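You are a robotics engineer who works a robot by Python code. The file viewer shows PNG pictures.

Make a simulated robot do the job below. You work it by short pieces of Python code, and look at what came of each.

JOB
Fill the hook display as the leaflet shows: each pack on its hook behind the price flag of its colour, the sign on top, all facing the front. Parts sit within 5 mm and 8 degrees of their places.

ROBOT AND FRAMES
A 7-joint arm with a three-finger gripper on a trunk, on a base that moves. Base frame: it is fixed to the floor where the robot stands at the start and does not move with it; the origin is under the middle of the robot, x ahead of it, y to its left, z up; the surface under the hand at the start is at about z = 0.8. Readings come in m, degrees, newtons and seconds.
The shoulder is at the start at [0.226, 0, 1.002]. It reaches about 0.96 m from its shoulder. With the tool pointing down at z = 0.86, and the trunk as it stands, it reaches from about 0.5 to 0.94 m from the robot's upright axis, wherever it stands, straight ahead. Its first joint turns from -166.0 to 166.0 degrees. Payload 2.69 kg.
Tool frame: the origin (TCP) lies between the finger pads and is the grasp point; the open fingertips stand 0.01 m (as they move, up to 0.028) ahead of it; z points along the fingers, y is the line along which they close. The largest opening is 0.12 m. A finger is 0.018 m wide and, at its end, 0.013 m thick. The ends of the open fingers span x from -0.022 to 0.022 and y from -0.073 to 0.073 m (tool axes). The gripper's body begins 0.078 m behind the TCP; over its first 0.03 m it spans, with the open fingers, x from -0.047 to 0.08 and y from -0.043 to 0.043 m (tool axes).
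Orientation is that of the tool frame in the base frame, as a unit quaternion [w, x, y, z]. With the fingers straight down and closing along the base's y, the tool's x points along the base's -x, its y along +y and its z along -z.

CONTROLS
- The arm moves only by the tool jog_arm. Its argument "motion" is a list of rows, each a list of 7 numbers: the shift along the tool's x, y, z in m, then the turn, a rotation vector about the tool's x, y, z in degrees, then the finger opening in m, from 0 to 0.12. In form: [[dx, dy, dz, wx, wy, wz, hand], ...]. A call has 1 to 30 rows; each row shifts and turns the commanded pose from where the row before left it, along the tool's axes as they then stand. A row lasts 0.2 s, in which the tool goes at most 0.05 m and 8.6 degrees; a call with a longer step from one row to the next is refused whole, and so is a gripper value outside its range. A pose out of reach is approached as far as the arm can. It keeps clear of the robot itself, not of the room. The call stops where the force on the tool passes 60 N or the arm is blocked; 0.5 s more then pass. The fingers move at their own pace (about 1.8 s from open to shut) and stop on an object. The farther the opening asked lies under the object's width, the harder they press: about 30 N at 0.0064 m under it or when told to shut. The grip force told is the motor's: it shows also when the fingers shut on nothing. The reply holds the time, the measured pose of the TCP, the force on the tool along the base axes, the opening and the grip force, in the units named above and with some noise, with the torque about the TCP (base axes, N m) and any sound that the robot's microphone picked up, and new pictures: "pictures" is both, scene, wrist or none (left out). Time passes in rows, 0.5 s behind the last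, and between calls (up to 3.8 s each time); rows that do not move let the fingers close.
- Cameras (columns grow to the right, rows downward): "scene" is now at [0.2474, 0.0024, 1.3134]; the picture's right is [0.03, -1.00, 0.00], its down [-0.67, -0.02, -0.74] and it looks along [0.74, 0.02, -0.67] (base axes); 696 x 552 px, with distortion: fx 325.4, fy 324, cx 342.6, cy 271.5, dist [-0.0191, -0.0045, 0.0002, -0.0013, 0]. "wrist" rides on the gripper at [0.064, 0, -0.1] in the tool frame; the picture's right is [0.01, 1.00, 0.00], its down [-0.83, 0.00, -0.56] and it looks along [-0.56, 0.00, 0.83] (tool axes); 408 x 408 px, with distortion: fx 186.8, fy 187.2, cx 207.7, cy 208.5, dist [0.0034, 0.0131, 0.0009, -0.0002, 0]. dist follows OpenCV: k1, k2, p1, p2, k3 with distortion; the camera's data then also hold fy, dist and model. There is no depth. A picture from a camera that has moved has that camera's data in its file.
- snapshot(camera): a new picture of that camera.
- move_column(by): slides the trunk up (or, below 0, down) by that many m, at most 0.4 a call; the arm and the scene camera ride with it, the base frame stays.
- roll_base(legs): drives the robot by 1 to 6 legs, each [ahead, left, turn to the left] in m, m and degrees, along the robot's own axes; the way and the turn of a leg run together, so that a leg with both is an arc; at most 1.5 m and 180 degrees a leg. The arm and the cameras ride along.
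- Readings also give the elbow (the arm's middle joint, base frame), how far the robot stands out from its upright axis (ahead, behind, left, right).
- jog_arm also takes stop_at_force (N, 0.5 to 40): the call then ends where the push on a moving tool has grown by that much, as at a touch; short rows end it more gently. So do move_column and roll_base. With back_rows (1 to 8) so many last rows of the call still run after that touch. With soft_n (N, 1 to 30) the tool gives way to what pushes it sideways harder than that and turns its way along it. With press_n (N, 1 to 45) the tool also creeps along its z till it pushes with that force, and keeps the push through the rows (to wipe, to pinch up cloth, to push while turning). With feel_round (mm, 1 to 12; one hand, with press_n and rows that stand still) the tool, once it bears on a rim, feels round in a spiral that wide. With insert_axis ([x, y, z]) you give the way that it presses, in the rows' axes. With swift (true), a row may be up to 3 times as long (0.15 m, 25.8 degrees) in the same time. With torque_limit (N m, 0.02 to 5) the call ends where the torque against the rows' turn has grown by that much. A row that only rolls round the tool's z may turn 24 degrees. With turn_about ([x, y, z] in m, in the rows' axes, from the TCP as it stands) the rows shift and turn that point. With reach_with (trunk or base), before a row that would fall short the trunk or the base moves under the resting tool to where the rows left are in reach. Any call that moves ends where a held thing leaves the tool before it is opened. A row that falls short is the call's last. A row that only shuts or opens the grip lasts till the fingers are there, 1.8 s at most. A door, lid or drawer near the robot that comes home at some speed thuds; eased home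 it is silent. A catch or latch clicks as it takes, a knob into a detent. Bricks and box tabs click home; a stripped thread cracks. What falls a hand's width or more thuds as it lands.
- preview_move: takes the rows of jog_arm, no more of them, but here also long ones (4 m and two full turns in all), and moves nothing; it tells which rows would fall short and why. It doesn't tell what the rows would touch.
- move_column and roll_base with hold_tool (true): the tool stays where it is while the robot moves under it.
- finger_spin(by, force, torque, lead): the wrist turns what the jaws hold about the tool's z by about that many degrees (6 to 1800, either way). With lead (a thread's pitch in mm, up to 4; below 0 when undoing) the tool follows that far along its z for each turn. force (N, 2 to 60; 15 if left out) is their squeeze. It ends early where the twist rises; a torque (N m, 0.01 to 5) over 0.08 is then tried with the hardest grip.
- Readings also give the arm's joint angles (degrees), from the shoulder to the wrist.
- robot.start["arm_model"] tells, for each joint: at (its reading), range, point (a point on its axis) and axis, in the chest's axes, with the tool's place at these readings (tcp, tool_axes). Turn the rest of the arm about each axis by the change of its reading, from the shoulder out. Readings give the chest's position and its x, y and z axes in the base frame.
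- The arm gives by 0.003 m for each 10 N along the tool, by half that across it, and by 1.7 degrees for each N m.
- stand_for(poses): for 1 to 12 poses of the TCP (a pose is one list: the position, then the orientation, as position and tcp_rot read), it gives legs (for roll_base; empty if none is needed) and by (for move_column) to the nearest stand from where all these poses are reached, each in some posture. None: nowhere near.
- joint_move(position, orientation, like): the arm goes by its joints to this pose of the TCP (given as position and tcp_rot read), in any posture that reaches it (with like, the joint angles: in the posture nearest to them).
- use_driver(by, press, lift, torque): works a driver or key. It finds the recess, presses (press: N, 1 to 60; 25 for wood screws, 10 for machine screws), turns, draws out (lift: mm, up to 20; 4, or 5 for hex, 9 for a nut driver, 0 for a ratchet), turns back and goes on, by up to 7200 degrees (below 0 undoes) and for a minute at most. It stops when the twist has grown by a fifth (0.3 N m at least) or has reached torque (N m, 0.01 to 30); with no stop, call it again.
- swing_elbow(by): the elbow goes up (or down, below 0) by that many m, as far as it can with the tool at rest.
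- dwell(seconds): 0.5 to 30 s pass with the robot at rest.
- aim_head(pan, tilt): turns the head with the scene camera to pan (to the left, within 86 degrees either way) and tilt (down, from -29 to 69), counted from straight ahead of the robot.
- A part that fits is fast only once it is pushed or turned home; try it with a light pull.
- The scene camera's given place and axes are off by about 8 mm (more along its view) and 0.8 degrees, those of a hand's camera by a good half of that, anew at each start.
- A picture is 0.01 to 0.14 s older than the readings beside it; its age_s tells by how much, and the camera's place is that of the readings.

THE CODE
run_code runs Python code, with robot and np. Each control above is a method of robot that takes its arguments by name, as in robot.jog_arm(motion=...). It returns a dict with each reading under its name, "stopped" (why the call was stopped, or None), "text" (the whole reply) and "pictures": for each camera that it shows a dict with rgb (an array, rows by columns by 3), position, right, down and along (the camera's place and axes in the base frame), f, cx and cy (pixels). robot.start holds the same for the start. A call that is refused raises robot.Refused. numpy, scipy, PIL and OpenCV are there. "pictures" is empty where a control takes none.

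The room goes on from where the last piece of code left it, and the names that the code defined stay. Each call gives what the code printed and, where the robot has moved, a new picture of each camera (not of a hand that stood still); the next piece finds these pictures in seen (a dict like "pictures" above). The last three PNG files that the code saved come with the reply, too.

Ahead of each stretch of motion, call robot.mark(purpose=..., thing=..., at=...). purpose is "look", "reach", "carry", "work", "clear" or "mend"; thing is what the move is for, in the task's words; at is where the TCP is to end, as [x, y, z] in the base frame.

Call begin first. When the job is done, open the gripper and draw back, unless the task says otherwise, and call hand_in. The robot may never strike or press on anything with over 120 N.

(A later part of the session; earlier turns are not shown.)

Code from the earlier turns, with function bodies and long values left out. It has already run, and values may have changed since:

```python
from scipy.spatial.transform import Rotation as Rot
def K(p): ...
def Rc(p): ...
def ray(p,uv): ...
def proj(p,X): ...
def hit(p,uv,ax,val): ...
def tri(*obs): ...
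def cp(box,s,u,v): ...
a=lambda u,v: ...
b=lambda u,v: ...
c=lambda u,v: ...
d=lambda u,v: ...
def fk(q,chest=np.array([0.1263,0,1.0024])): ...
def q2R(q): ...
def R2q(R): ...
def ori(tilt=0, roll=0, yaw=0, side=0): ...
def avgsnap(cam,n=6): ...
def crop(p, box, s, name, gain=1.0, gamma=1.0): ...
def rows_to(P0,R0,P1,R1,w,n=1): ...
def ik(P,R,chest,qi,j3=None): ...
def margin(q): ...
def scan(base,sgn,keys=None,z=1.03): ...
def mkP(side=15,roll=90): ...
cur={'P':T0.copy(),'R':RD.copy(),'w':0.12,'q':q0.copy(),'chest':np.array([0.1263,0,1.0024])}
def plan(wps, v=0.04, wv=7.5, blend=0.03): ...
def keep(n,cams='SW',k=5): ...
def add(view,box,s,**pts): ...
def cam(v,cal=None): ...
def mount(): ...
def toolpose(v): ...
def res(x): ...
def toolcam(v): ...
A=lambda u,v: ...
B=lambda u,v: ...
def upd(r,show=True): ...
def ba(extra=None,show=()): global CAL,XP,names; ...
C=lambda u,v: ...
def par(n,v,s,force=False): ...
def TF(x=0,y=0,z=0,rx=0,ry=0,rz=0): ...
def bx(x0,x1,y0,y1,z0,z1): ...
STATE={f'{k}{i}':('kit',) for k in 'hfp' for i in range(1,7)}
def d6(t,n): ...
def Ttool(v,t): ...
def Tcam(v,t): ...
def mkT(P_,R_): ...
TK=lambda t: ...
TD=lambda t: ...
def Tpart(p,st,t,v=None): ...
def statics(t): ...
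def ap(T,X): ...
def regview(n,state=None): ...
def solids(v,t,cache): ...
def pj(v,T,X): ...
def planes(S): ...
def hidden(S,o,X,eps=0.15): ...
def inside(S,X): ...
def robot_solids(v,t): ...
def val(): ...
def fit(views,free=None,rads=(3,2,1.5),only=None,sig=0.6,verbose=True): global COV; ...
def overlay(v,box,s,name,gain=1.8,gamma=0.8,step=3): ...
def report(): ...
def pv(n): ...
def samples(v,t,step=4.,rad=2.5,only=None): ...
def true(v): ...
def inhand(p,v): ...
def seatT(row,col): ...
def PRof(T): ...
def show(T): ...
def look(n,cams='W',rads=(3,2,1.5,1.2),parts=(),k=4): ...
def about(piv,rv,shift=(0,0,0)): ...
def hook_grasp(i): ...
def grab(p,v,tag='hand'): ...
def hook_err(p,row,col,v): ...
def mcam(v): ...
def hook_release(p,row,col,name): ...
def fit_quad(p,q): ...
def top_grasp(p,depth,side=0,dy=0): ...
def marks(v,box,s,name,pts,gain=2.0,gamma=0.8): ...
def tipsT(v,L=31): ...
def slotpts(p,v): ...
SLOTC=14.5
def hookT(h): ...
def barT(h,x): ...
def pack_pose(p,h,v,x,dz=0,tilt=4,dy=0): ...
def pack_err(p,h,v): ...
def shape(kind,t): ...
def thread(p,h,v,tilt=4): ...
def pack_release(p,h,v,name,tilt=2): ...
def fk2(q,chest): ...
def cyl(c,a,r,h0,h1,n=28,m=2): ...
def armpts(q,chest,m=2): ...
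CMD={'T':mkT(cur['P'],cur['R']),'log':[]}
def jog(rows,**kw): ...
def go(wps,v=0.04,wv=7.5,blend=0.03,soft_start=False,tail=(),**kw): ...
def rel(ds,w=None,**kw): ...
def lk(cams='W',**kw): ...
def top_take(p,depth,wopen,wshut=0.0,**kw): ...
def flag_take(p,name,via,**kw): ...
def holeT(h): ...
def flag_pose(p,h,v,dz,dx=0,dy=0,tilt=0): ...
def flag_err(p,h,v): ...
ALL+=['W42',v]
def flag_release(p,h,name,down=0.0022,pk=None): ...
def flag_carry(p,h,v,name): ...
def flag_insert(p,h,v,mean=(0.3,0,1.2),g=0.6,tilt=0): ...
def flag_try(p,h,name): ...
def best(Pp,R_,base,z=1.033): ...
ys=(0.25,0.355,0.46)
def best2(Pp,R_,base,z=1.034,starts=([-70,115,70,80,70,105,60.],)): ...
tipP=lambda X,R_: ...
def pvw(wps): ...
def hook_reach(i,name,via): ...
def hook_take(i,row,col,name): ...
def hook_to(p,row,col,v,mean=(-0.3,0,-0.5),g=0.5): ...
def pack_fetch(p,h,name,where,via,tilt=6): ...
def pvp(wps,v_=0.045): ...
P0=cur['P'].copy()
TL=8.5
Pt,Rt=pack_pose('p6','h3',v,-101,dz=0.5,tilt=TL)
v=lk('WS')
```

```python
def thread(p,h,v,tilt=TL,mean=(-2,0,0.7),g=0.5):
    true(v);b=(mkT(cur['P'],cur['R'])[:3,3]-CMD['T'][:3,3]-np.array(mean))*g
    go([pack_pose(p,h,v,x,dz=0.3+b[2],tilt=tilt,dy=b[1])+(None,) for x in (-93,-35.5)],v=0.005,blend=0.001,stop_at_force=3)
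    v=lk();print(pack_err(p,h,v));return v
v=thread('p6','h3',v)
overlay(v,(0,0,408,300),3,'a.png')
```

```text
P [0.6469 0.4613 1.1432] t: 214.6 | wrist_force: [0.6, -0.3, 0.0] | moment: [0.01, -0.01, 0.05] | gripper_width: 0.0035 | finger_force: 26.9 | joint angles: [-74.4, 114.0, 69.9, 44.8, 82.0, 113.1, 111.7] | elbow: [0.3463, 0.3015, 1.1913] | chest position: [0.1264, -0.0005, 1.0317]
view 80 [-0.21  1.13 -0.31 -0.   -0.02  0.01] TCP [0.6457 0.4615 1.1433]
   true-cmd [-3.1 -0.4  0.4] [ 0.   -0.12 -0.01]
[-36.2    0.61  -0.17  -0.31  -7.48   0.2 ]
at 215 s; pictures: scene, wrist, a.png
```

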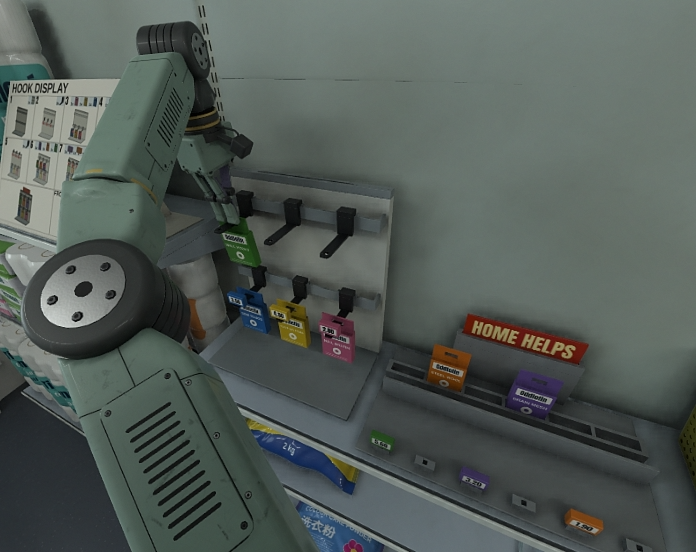

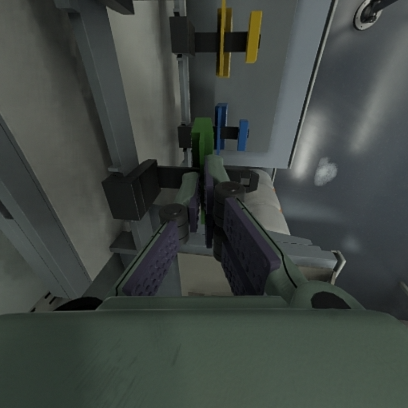

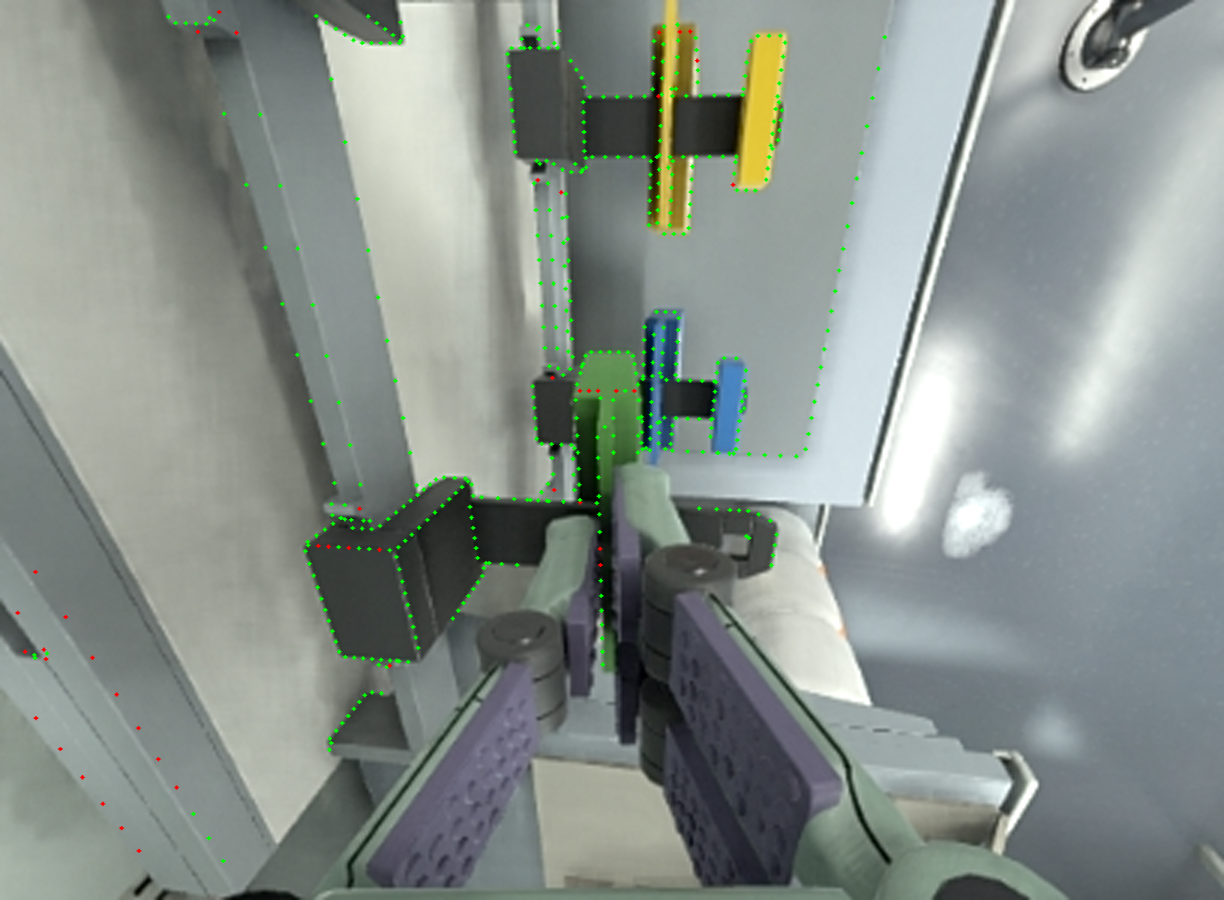

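```python
def pack_release(p,h,v,name,tilt=7):
    true(v);Pt,Rt=pack_pose(p,h,v,-35.3,dz=-2.2,tilt=tilt)
    go([(Pt,Rt,None)],v=0.002,wv=1,stop_at_force=2.5)
    robot.mark(purpose="clear", thing=name, at=list(Pt+[-0.012,0,0.02]))
    R2=Rot.from_euler('y',-4,degrees=True).as_matrix()@cur['R']
    rows=[[0,0,0,0,0,0,0.016]]+plan([(cur['P']+[-0.002,0,0.014],R2,0.016),(cur['P']+[-0.012,0,0.021],R2,0.016)],v=0.012,blend=0.003)
    assert 'every row' in robot.preview_move(motion=rows)['text']
    jog(rows);STATE[p]=('free',barT(h,-35)@TF(z=SLOTC-3))
pack_release('p6','h3',v,"the green pack")
```

```text
P [0.6482 0.46   1.1421] t: 215.7 | wrist_force: [-0.8, -0.5, 0.1] | moment: [-0.02, 0.02, -0.01] | gripper_width: 0.0035 | finger_force: 27.0 | joint angles: [-72.9, 114.5, 71.1, 43.1, 82.7, 114.1, 112.5] | elbow: [0.3526, 0.2974, 1.1915] | chest position: [0.1265, -0.0006, 1.0317]
P [0.6361 0.4605 1.1625] t: 217.4 | wrist_force: [-0.6, -0.3, 0.3] | moment: [0.01, -0.01, -0.03] | gripper_width: 0.0159 | finger_force: 0.0 | joint angles: [-76.6, 115.2, 67.9, 46.0, 80.8, 113.0, 111.3] | elbow: [0.3328, 0.3033, 1.1972] | chest position: [0.1264, -0.0006, 1.0317]
at 217 s; pictures: scene, wrist
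```

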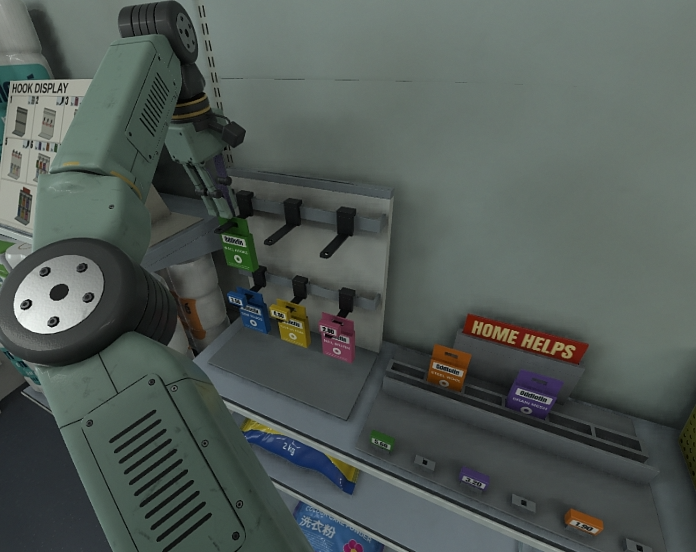

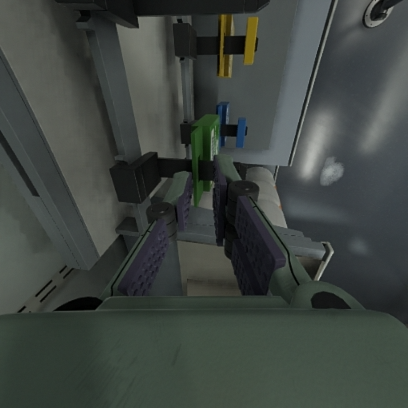

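```python
v=lk('WS',parts=('p6',),rads=(4,3,2,1.5,1.2));print(pack_err('p6','h3',v))
overlay(v,(0,0,408,300),3,'a.png')
```

```text
view 81 [ 0.45  0.12 -1.25 -0.07 -0.04  0.01] TCP [0.6356 0.4601 1.1637]
   true-cmd [-3.1 -1.2  1.7] [0.06 0.18 0.19]
[-35.72   0.1   -3.35  -0.6    0.42  -0.14]
at 217 s; pictures: a.png
```

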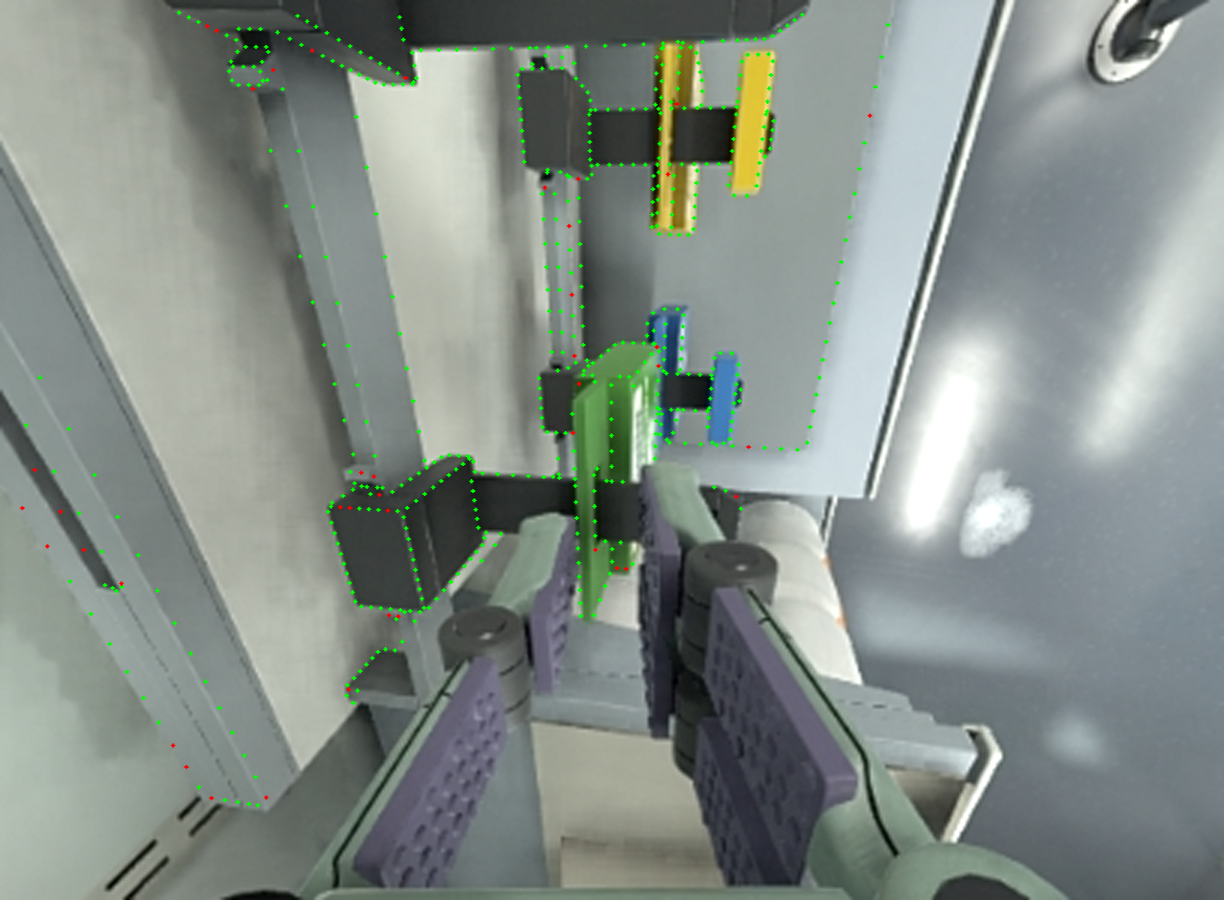

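```python
ALL+=['W79','W81']
def pack_fetch(p,h,name,where,via,tilt=TL):
    Pg,Rg=top_grasp(p,8.0)
    robot.mark(purpose="reach", thing=name, at=list(Pg))
    go([(p_,R_,0.018) for p_,R_ in via]+[(Pg+[-0.005,0,0.05],Rg,0.018),(Pg+[0,0,0.022],Rg,0.018)],v=0.035,blend=0.025)
    lk();v=top_take(p,8.0,0.014)
    Pt,Rt=pack_pose(p,h,v,-101,tilt=tilt);P0=cur['P'].copy()
    robot.mark(purpose="carry", thing=name+", onto "+where, at=list(pack_pose(p,h,v,-35,tilt=tilt)[0]))
    go([(P0+[0,0,0.07],None,None),([0.61,P0[1]+0.03,1.025],Rt,None),([0.555,0.17,1.11],Rt,None),([0.562,Pt[1],Pt[2]],Rt,None),(Pt,Rt,None)],v=0.033,blend=0.025,soft_start=True)
    v=lk();print(pack_err(p,h,v),inhand(p,v)[:3,3]);return v
v=pack_fetch('p2','h2',"the orange pack","the upper middle hook",[([0.60,0.16,1.16],ori(11,-90))])
overlay(v,(0,0,408,300),3,'a.png')
```

```text
P [0.6998 0.036  0.9569] t: 221.4 | wrist_force: [0.4, -0.3, -0.8] | moment: [-0.01, 0.0, -0.02] | gripper_width: 0.0189 | finger_force: 0.0 | joint angles: [-58.9, 106.8, 79.3, 103.8, 71.2, 96.1, 41.9] | elbow: [0.4329, 0.2745, 1.1453] | chest position: [0.1265, -0.0006, 1.0318]
view 82 [-0.08  0.44  0.56  0.01  0.04 -0.  ] TCP [0.6994 0.036  0.9564]
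   true-cmd [ 0.2 -1.6  0. ] [0.13 0.04 0.27]
P [0.6972 0.0377 0.9357] t: 223.0 | wrist_force: [-0.2, -0.3, -0.6] | mean force: [-0.24, -0.23, -0.12] | moment: [0.03, -0.01, -0.04] | gripper_width: 0.0032 | finger_force: 26.8 | joint angles: [-59.5, 105.3, 80.9, 105.6, 72.9, 94.4, 41.4] | elbow: [0.4346, 0.2787, 1.1348] | chest position: [0.1264, -0.0006, 1.0318]
view 83 [ 0.01 -0.05  0.47  0.06 -0.01  0.02] TCP [0.6973 0.0377 0.9353]
   true-cmd [ 0.7 -0.7 -0.1] [ 0.26 -0.08  0.42]
in tool [ 0.9184  1.4465 22.3883]
P [0.5824 0.3559 1.1428] t: 227.0 | wrist_force: [-0.2, -0.5, -0.6] | moment: [0.02, -0.01, 0.04] | gripper_width: 0.0032 | finger_force: 27.7 | joint angles: [-92.3, 111.6, 60.3, 82.3, 69.9, 112.4, 88.2] | elbow: [0.2419, 0.325, 1.1827] | chest position: [0.1273, -0.001, 1.0331]
view 84 [-0.31  0.6   0.83 -0.14  0.   -0.03] TCP [0.5817 0.3562 1.1419]
   true-cmd [-2.9 -1.  -0.1] [0.28 0.26 0.19]
[-101.41    1.83   -0.86   -0.68   -6.89   -0.04] [ 0.4425  0.5213 22.0455]
at 227 s; pictures: scene, wrist, a.png
```

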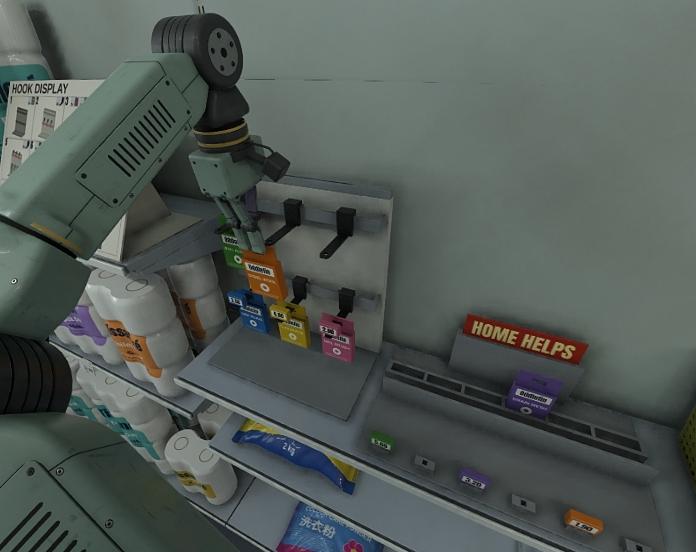

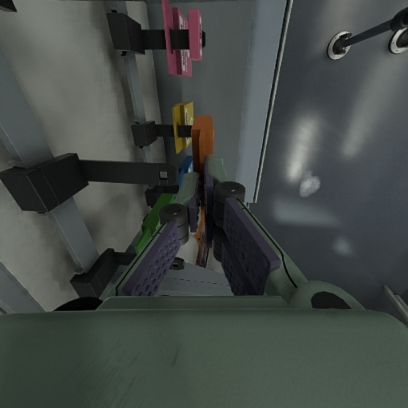

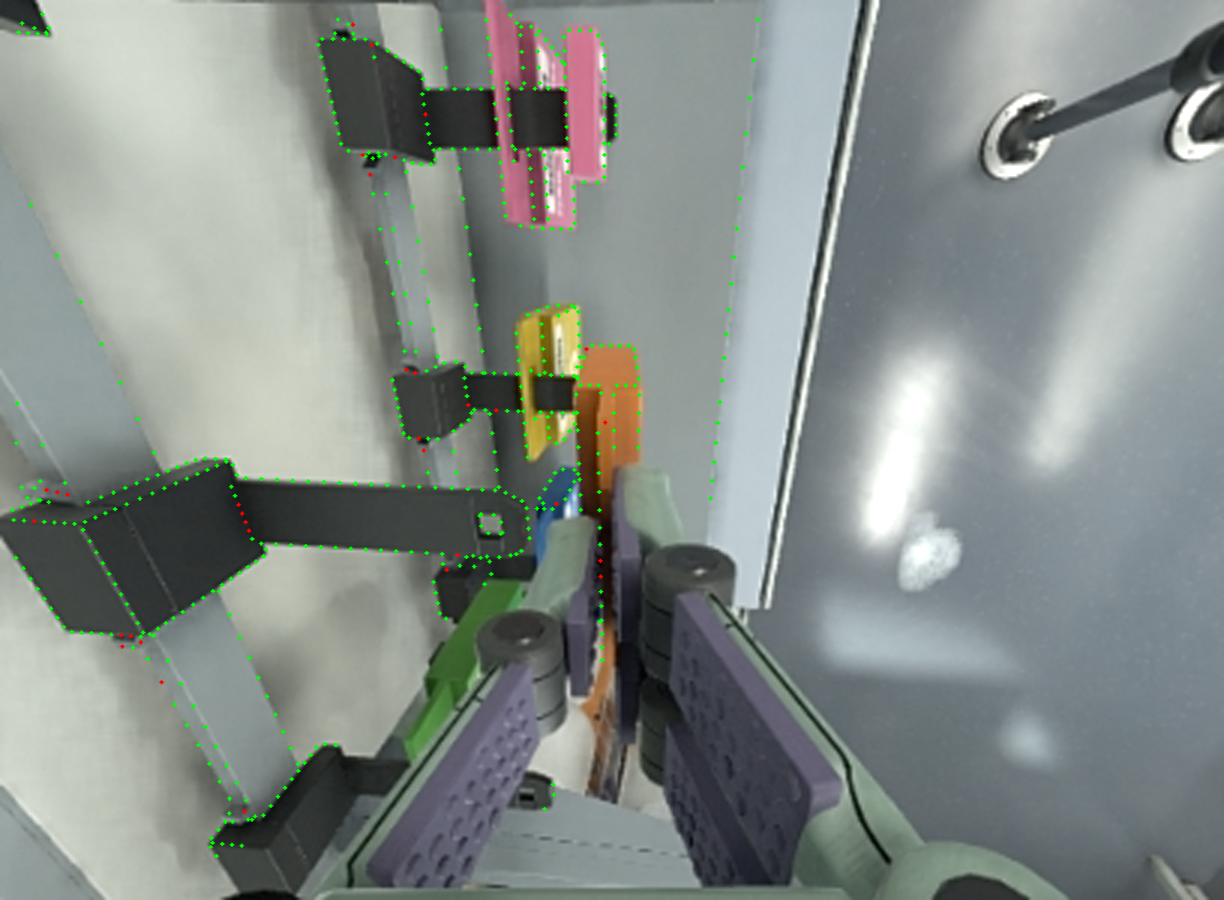

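```python
v=thread('p2','h2',v,mean=(-2.5,-0.9,0.7))
e=pack_err('p2','h2',v)
if not cur['r']['stopped'] and abs(e[0]+35)<3: pack_release('p2','h2',v,"the orange pack")
```

```text
P [0.6496 0.3546 1.1461] t: 230.4 | wrist_force: [0.0, 0.1, -0.4] | moment: [-0.04, 0.0, -0.01] | gripper_width: 0.0032 | finger_force: 26.9 | joint angles: [-81.0, 113.2, 64.1, 70.8, 74.3, 112.0, 90.0] | elbow: [0.3053, 0.3157, 1.1895] | chest position: [0.1262, -0.0007, 1.0329]
view 85 [ 0.57  0.92 -0.4  -0.04 -0.04 -0.02] TCP [0.6485 0.354  1.1463]
   true-cmd [-1.6 -1.2  2. ] [-0.06  0.15  0.02]
[-34.27  -0.96   2.22  -0.38  -7.18   0.04]
P [0.6471 0.3546 1.1407] t: 231.5 | wrist_force: [0.3, 0.7, -0.5] | moment: [0.0, 0.01, 0.0] | gripper_width: 0.0032 | finger_force: 27.1 | joint angles: [-80.7, 113.2, 64.9, 71.1, 74.7, 112.3, 90.0] | elbow: [0.3125, 0.3126, 1.1872] | chest position: [0.1261, -0.0008, 1.0329]
P [0.6363 0.3551 1.1609] t: 233.4 | wrist_force: [0.3, -0.5, -1.1] | moment: [-0.02, -0.01, -0.02] | gripper_width: 0.0159 | finger_force: 0.0 | joint angles: [-83.2, 112.3, 60.1, 73.1, 75.3, 112.3, 89.2] | elbow: [0.2964, 0.3187, 1.1854] | chest position: [0.1257, -0.0011, 1.0346]
at 233 s; pictures: scene, wrist
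```

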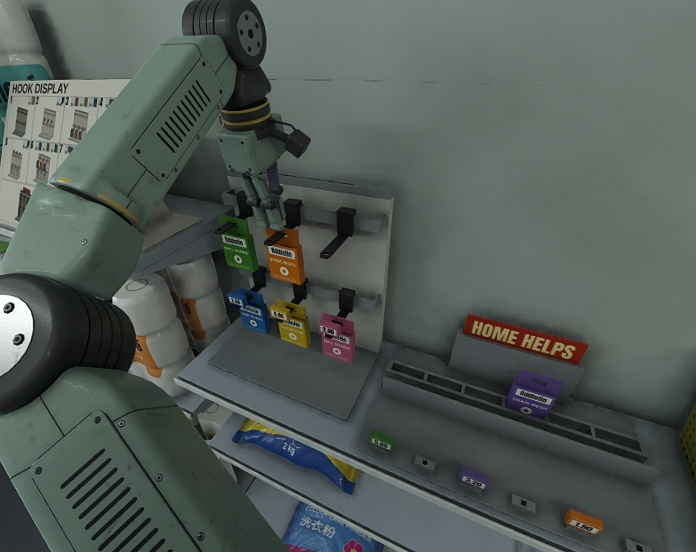

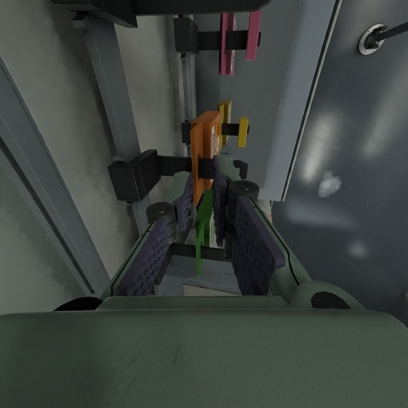

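```python
v=lk('WS',parts=('p2',),rads=(4,3,2,1.5,1.2));e=pack_err('p2','h2',v);print(e);ALL.append(v)
assert abs(e[0]+35)<2.5 and abs(e[1])<2.5
v=pack_fetch('p4','h1',"the purple pack","the upper right hook",[([0.61,0.16,1.16],ori(11,-90))])
overlay(v,(0,0,408,300),3,'a.png')
```

```text
view 86 [ 0.26 -0.08 -0.43 -0.07 -0.02  0.02] TCP [0.6362 0.3548 1.1613]
   true-cmd [-1.8 -1.4  0.3] [0.2  0.15 0.1 ]
[-35.61   0.05  -3.46  -0.45  -0.03  -0.04]
P [ 0.7008 -0.1103  0.9593] t: 237.2 | wrist_force: [-0.6, 0.4, 0.6] | moment: [0.0, 0.02, 0.02] | gripper_width: 0.019 | finger_force: 0.0 | joint angles: [-40.6, 110.4, 82.7, 100.9, 68.5, 92.9, 27.2] | elbow: [0.5023, 0.1918, 1.1616] | chest position: [0.1258, -0.0011, 1.0341]
view 87 [-0.15 -0.19  0.8  -0.01  0.04 -0.1 ] TCP [ 0.701  -0.1102  0.9585]
   true-cmd [ 1.1  0.8 -0.4] [-0.05  0.09  0.18]
P [ 0.6962 -0.1127  0.936 ] t: 239.3 | wrist_force: [-0.2, -0.6, -0.4] | mean force: [-0.44, 0.3, 0.25] | moment: [0.02, 0.01, -0.02] | gripper_width: 0.0034 | finger_force: 26.5 | joint angles: [-40.6, 109.2, 84.5, 103.0, 70.3, 91.1, 25.9] | elbow: [0.5064, 0.1928, 1.1552] | chest position: [0.1257, -0.0011, 1.0341]
view 88 [-0.9  -1.07  0.23  0.13 -0.01 -0.09] TCP [ 0.6975 -0.1118  0.9358]
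   true-cmd [0.3 0.5 0. ] [ 0.13 -0.11  0.34]
in tool [-0.177   0.2206 22.8858]
P [0.5828 0.2493 1.1433] t: 243.5 | wrist_force: [0.8, -0.3, 0.5] | moment: [0.01, 0.05, 0.01] | gripper_width: 0.0034 | finger_force: 27.0 | joint angles: [-90.8, 112.1, 55.2, 96.6, 63.8, 111.1, 70.4] | elbow: [0.2522, 0.325, 1.1869] | chest position: [0.1268, -0.0004, 1.033]
view 89 [ 0.22 -0.57  0.6  -0.09  0.09 -0.03] TCP [0.5833 0.249  1.1428]
   true-cmd [-1.1 -1.2 -0.1] [0.23 0.34 0.09]
[-100.16   -0.29   -0.45   -0.02   -7.3    -0.7 ] [-0.4731  0.2053 22.6042]
at 244 s; pictures: scene, wrist, a.png
```

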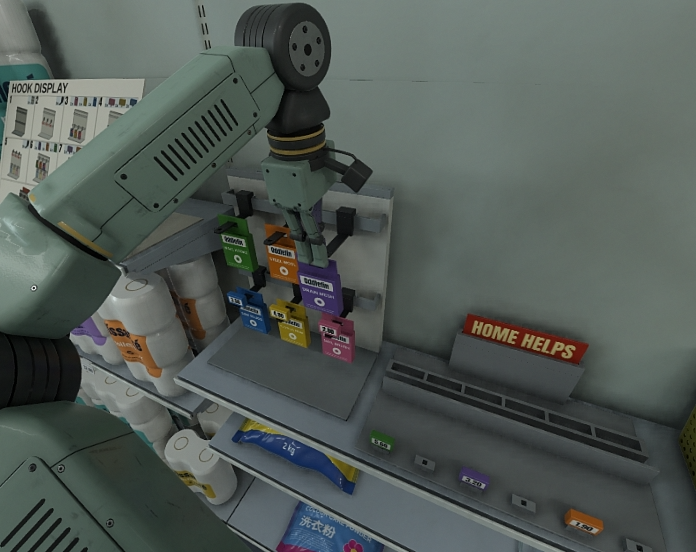

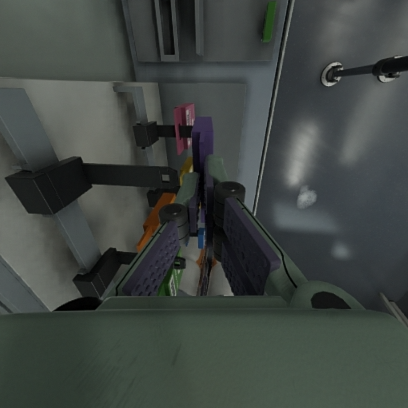

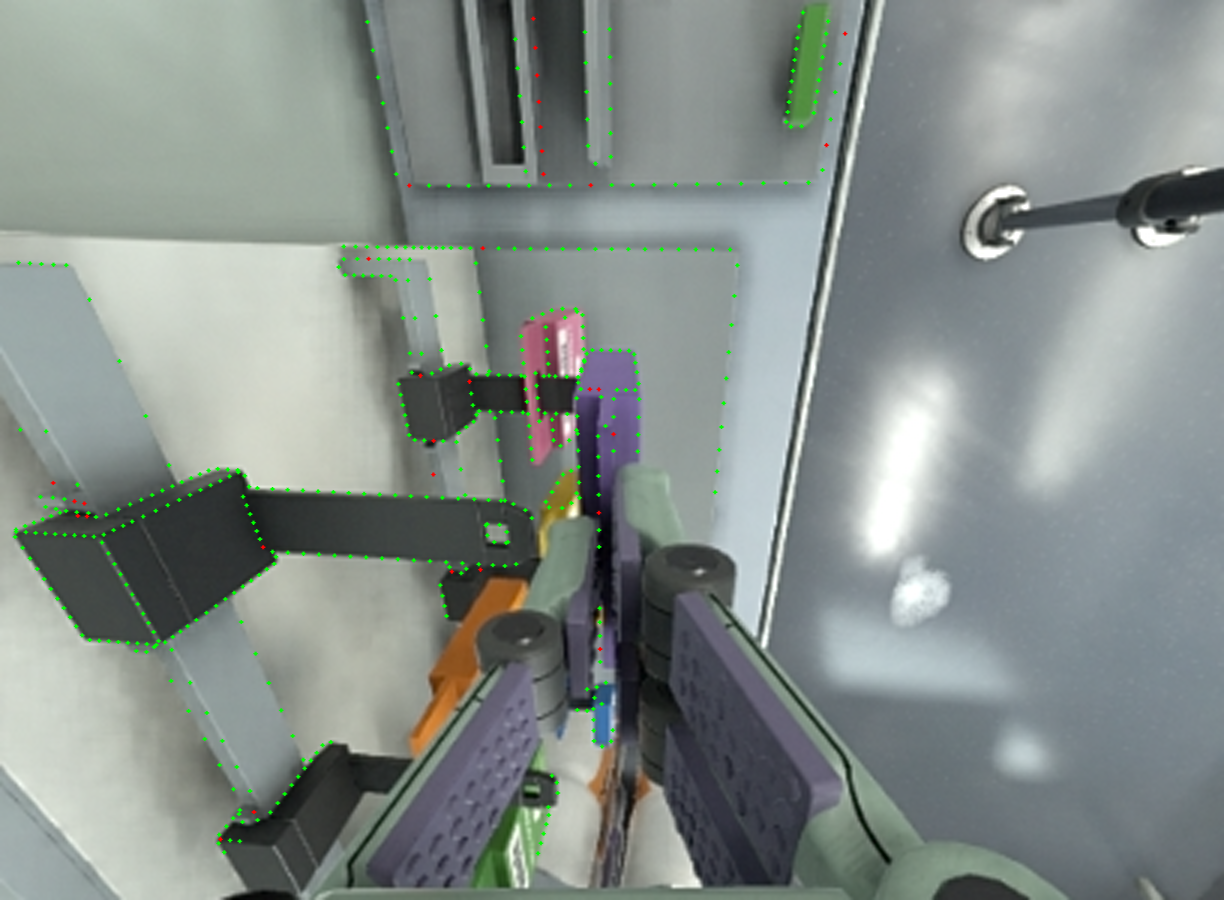

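```python
v=thread('p4','h1',v,mean=(-1.3,-0.9,0.8))
e=pack_err('p4','h1',v)
if not cur['r']['stopped'] and abs(e[0]+35)<3: pack_release('p4','h1',v,"the purple pack")
```

```text
P [0.6487 0.2491 1.1473] t: 246.7 | wrist_force: [-0.4, 0.4, -0.8] | moment: [-0.02, 0.02, -0.01] | gripper_width: 0.0034 | finger_force: 26.7 | joint angles: [-80.5, 113.3, 59.8, 86.3, 69.0, 110.9, 71.5] | elbow: [0.3087, 0.3124, 1.1907] | chest position: [0.1265, -0.0003, 1.0331]
view 90 [ 0.    0.91  0.87 -0.16 -0.   -0.06] TCP [0.6477 0.2491 1.1463]
   true-cmd [-1.3 -1.5  1.5] [0.42 0.01 0.18]
[-35.34  -0.46   1.9    0.2   -7.66   0.06]
P [0.6484 0.2504 1.1421] t: 247.8 | wrist_force: [-0.5, -0.4, -0.8] | moment: [0.03, 0.0, 0.01] | gripper_width: 0.0034 | finger_force: 27.2 | joint angles: [-79.6, 113.4, 60.8, 85.1, 68.7, 111.9, 72.0] | elbow: [0.3155, 0.3121, 1.1909] | chest position: [0.1266, -0.0003, 1.0331]
P [0.637  0.2511 1.1638] t: 249.7 | wrist_force: [-0.2, 0.1, 0.2] | moment: [0.01, -0.01, 0.02] | gripper_width: 0.016 | finger_force: 0.0 | joint angles: [-81.6, 112.6, 55.9, 86.5, 69.1, 112.1, 71.2] | elbow: [0.3016, 0.3173, 1.188] | chest position: [0.1265, -0.0003, 1.0329]
at 250 s; pictures: scene, wrist
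```

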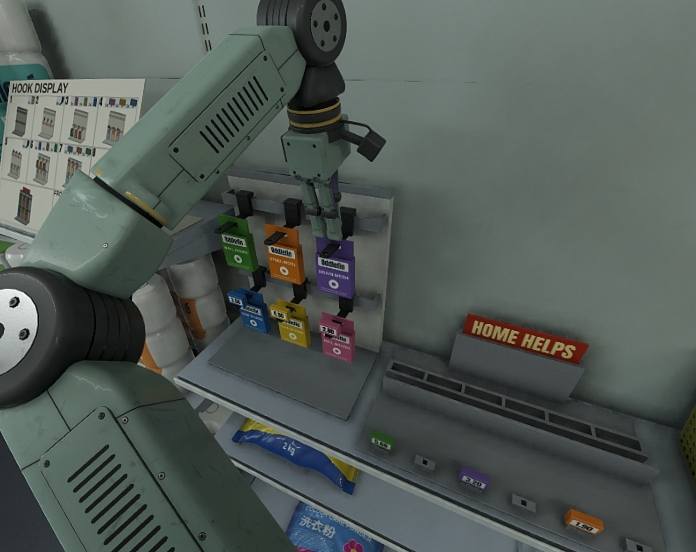

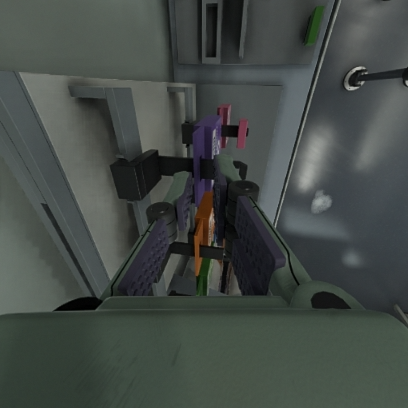

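```python
v=lk('WS',parts=('p4',),rads=(4,3,2,1.5,1.2));e=pack_err('p4','h1',v);print(e);ALL.append(v)
st3=([-70,110,70,100,70,100,-30.],)
for tl in (16,20,24):
  for base in [(-0.05,0.03),(-0.075,0.04),(-0.095,0.05)]:
    R_=ori(tl,180)
    print(tl,base,'pick',[best2(tipP([0.531,y,0.815],R_),R_,base,starts=st3)[0] for y in (0.11,-0.038,-0.187)],'place',[best2(tipP([0.62,y,1.145],R_),R_,base,starts=st3)[0] for y in ys])
```

```text
view 91 [ 0.34 -0.28 -0.2  -0.09  0.01  0.  ] TCP [0.637  0.2507 1.164 ]
   true-cmd [-1.2 -0.7  2.1] [-0.14  0.01  0.14]
[-37.06   1.35  -2.97  -0.34   0.33   0.47]
16 (-0.05, 0.03) pick [3.9, 3.4, 15.0] place [9.2, 9.2, 8.1]
16 (-0.075, 0.04) pick [7.7, 8.0, 19.8] place [9.0, 9.0, 8.0]
16 (-0.095, 0.05) pick [10.8, 11.9, 23.9] place [8.9, 8.9, 7.9]
20 (-0.05, 0.03) pick [0.9, 0.3, 12.4] place [11.5, 11.7, 10.7]
20 (-0.075, 0.04) pick [4.6, 4.9, 17.1] place [11.3, 11.6, 10.6]
20 (-0.095, 0.05) pick [7.6, 8.8, 21.1] place [11.2, 11.5, 10.6]
24 (-0.05, 0.03) pick [-2.0, -2.6, 10.0] place [13.9, 14.3, 13.4]
24 (-0.075, 0.04) pick [1.6, 2.0, 14.5] place [13.7, 14.1, 13.3]
24 (-0.095, 0.05) pick [4.6, 5.8, 18.5] place [13.5, 14.0, 13.3]
at 250 s; pictures: none, as the robot has not moved
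```

```python
R_=ori(20,180)
print(robot.stand_for(poses=[list(tipP([0.531,y,0.815],R_))+R2q(R_) for y in (0.11,-0.038,-0.187)]+[list(tipP([0.62,y,1.13],R_))+R2q(R_) for y in ys])['text'])
robot.mark(purpose="look", thing="the aisle behind the robot", at=list(cur['P']))
r=robot.aim_head(pan=-86,tilt=35);crop(r['pictures']['scene'],(0,0,696,552),2,'a.png',1.6);SB=r['pictures']['scene']
```

```text
legs: [[-0.075, 0.225, 0.0]]
by: 0.0
at 252 s; pictures: scene, wrist, a.png
```

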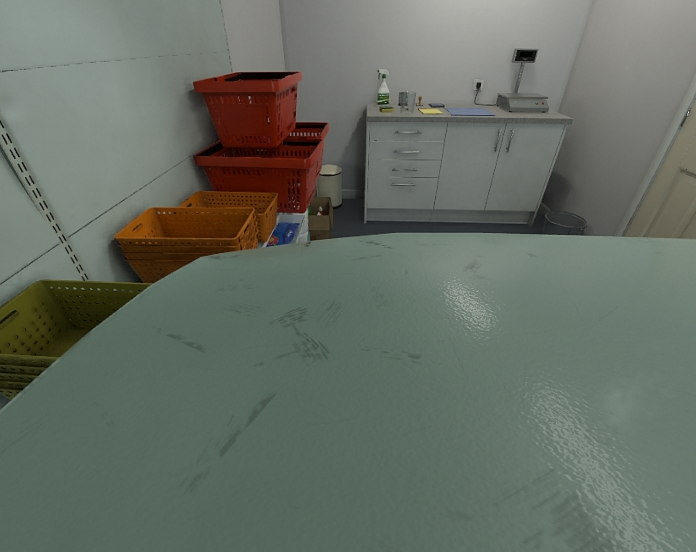

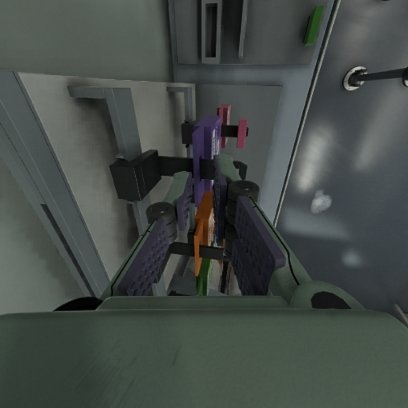

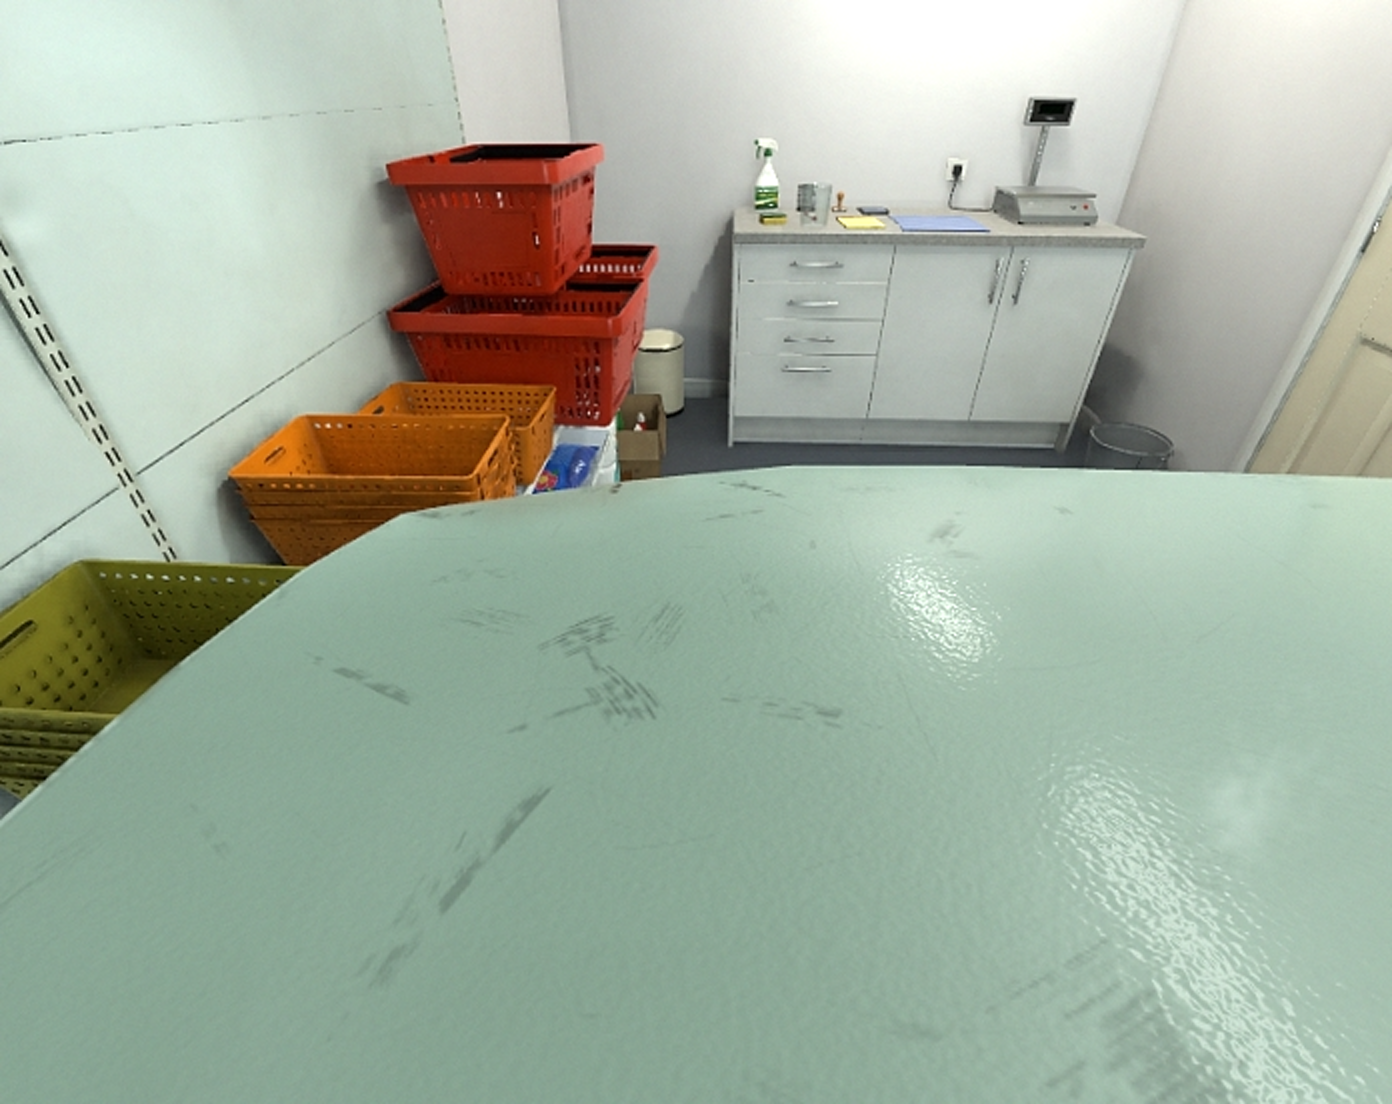

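```python
robot.mark(purpose="reach", thing="the green price flag", at=[0.52,0.11,0.845])
robot.aim_head(pan=15,tilt=30)
r=robot.roll_base(legs=[[-0.085,0.05,0]],stop_at_force=5);print(r['robot x, y, heading']);upd(r)
CMD['reset']=True
v=lk('WS',rads=(5,4,3,2,1.5,1.2));print(pv('S'+v[1:]))
overlay(v,(0,0,408,300),3,'a.png');overlay('S'+v[1:],(230,160,630,480),3,'b.png',step=6)
```

```text
[-0.0838, 0.0513, 0.0]
P [0.5519 0.3031 1.1648] t: 257.5 | wrist_force: [-0.4, -0.4, -0.9] | moment: [-0.03, 0.0, 0.01] | gripper_width: 0.016 | finger_force: 0.1 | joint angles: [-80.1, 110.4, 53.8, 86.6, 71.5, 114.5, 70.3] | elbow: [0.2291, 0.3727, 1.1783] | chest position: [0.0423, 0.0508, 1.0329]
view 92 [ 0.57 -1.25  0.41  0.    0.04 -0.05] TCP [0.5532 0.3025 1.1646]
   true-cmd [0. 0. 0.] [0. 0. 0.]
[-0.11  0.01 -0.03 -0.02 -0.    0.01]
at 257 s; pictures: scene, wrist, a.png, b.png
```

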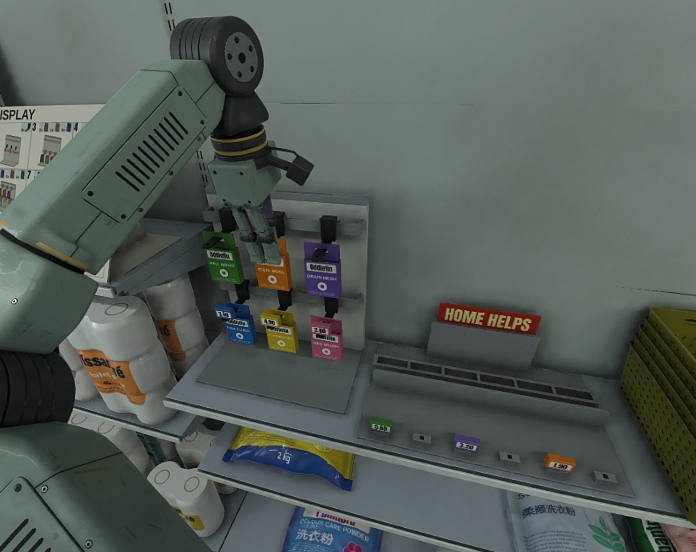

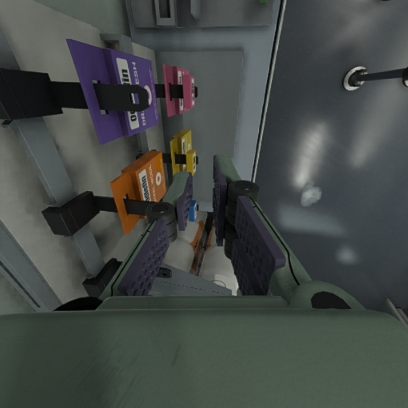

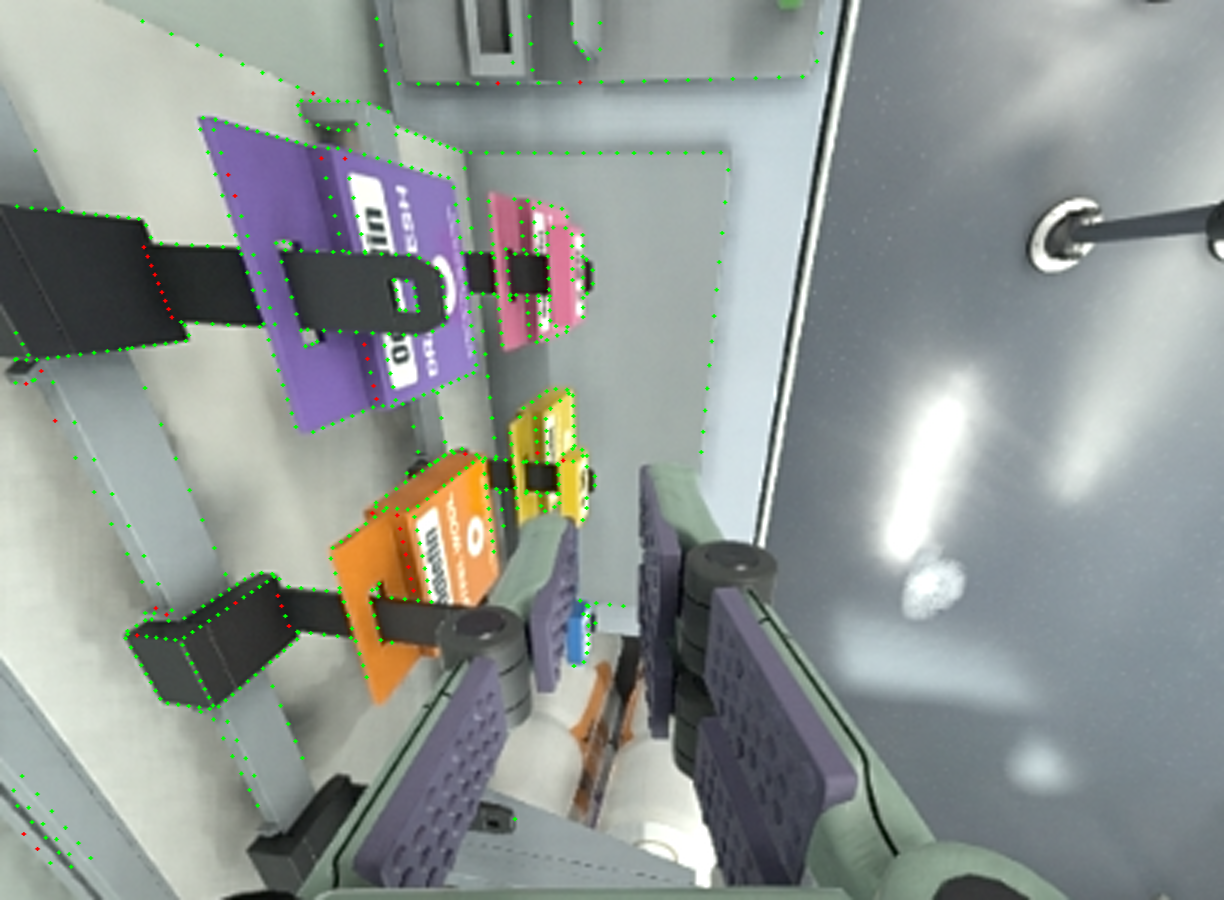

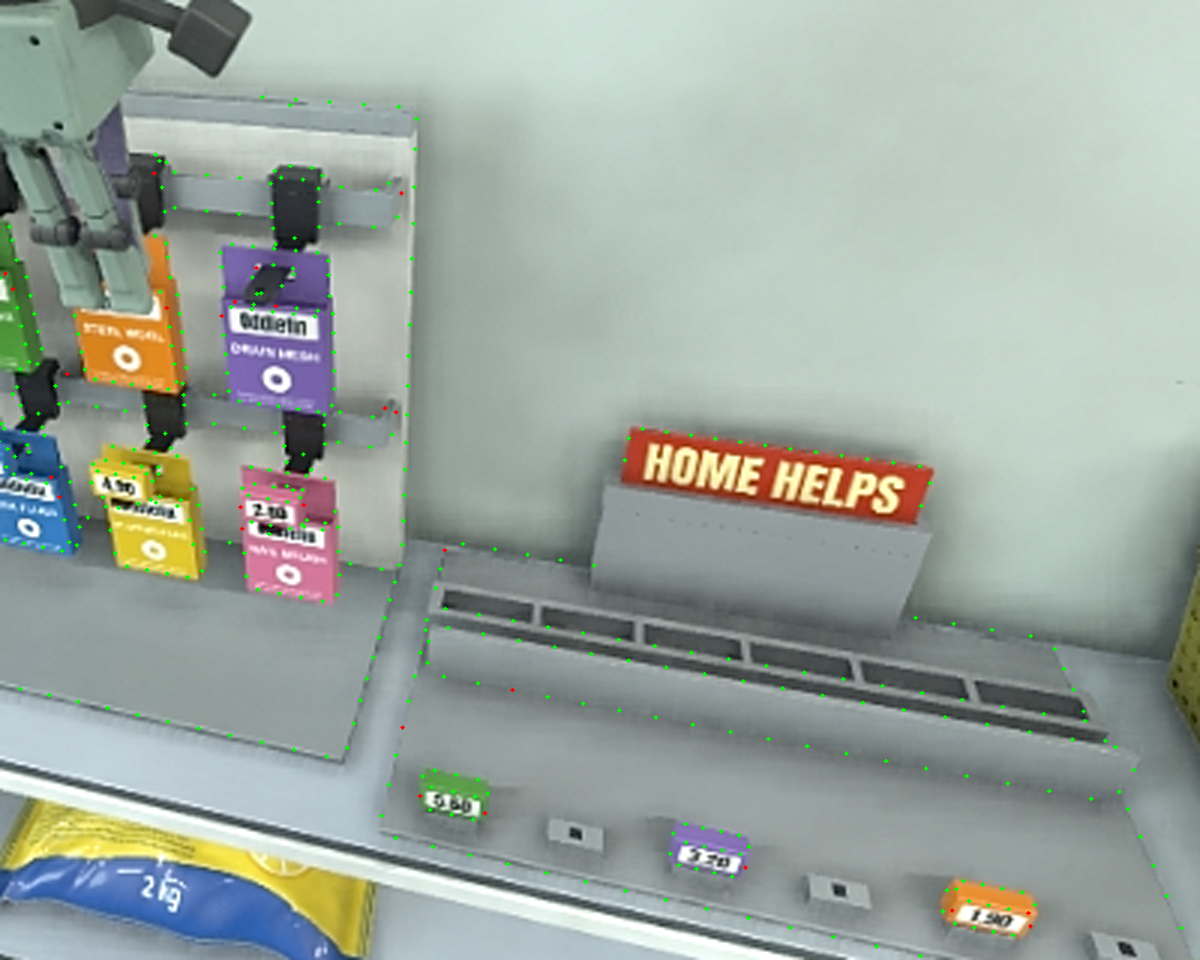

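```python
ALL+=['W92','S92']
def side_grasp(p):
    T=Tpart(p,('kit',),val());R_=ori(20,180,yaw=val()['kyaw'])
    return (T[:3,3]+[0,0,-12]-R_@[0,0.6,30-11])/1000,R_
def flag_take2(p,name,via):
    Pg,Rg=side_grasp(p)
    robot.mark(purpose="reach", thing=name, at=list(Pg))
    go([(q_,Rg if R_ is None else R_,0.058) for q_,R_ in via]+[(Pg+[0.002,0.005,0.085],Rg,0.058),(Pg+[0,0,0.032],Rg,0.058)],v=0.035,blend=0.025)
    v=lk();ALL.append(v)
    go([(Pg,Rg,0.052)],v=0.012,tail=[[0,0,0,0,0,0,0.0335]]*2)
    v=lk();grab(p,v);print('centre in tool',ap(STATE[p][1],np.array([0,0,-12.])));return v
v=flag_take2('f1',"the green price flag",[([0.535,0.2,1.10],ori(15,-130))])
overlay(v,(124,90,284,250),7,'a.png',step=6)
```

```text
P [0.5203 0.1124 0.8738] t: 260.8 | wrist_force: [-0.2, -0.5, 0.1] | moment: [-0.04, -0.01, 0.03] | gripper_width: 0.0582 | finger_force: 0.0 | joint angles: [-83.7, 103.7, 82.4, 140.7, 93.1, 73.7, -61.2] | elbow: [0.2163, 0.3942, 1.1246] | chest position: [0.0423, 0.0507, 1.0328]
view 93 [-0.49 -0.39 -1.1  -0.02 -0.04 -0.05] TCP [0.5194 0.1128 0.8746]
   true-cmd [-2.2  2.9 -0.7] [-0.06 -0.15  0.06]
P [0.5236 0.1088 0.843 ] t: 263.1 | wrist_force: [-0.6, -0.2, -0.5] | mean force: [-0.11, -0.17, 0.12] | moment: [0.0, 0.04, 0.01] | gripper_width: 0.0398 | finger_force: 29.1 | joint angles: [-81.5, 102.3, 88.0, 141.2, 98.9, 72.4, -63.7] | elbow: [0.2281, 0.3929, 1.1103] | chest position: [0.0423, 0.0507, 1.0327]
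view 94 [-1.29 -0.11 -1.13  0.01 -0.09 -0.09] TCP [0.5218 0.1089 0.8435]
   true-cmd [-1.9  1.9 -0.5] [ 0.27 -0.09  0.11]
centre in tool [-0.1791 -0.2371 19.1329]
at 263 s; pictures: scene, wrist, a.png
```

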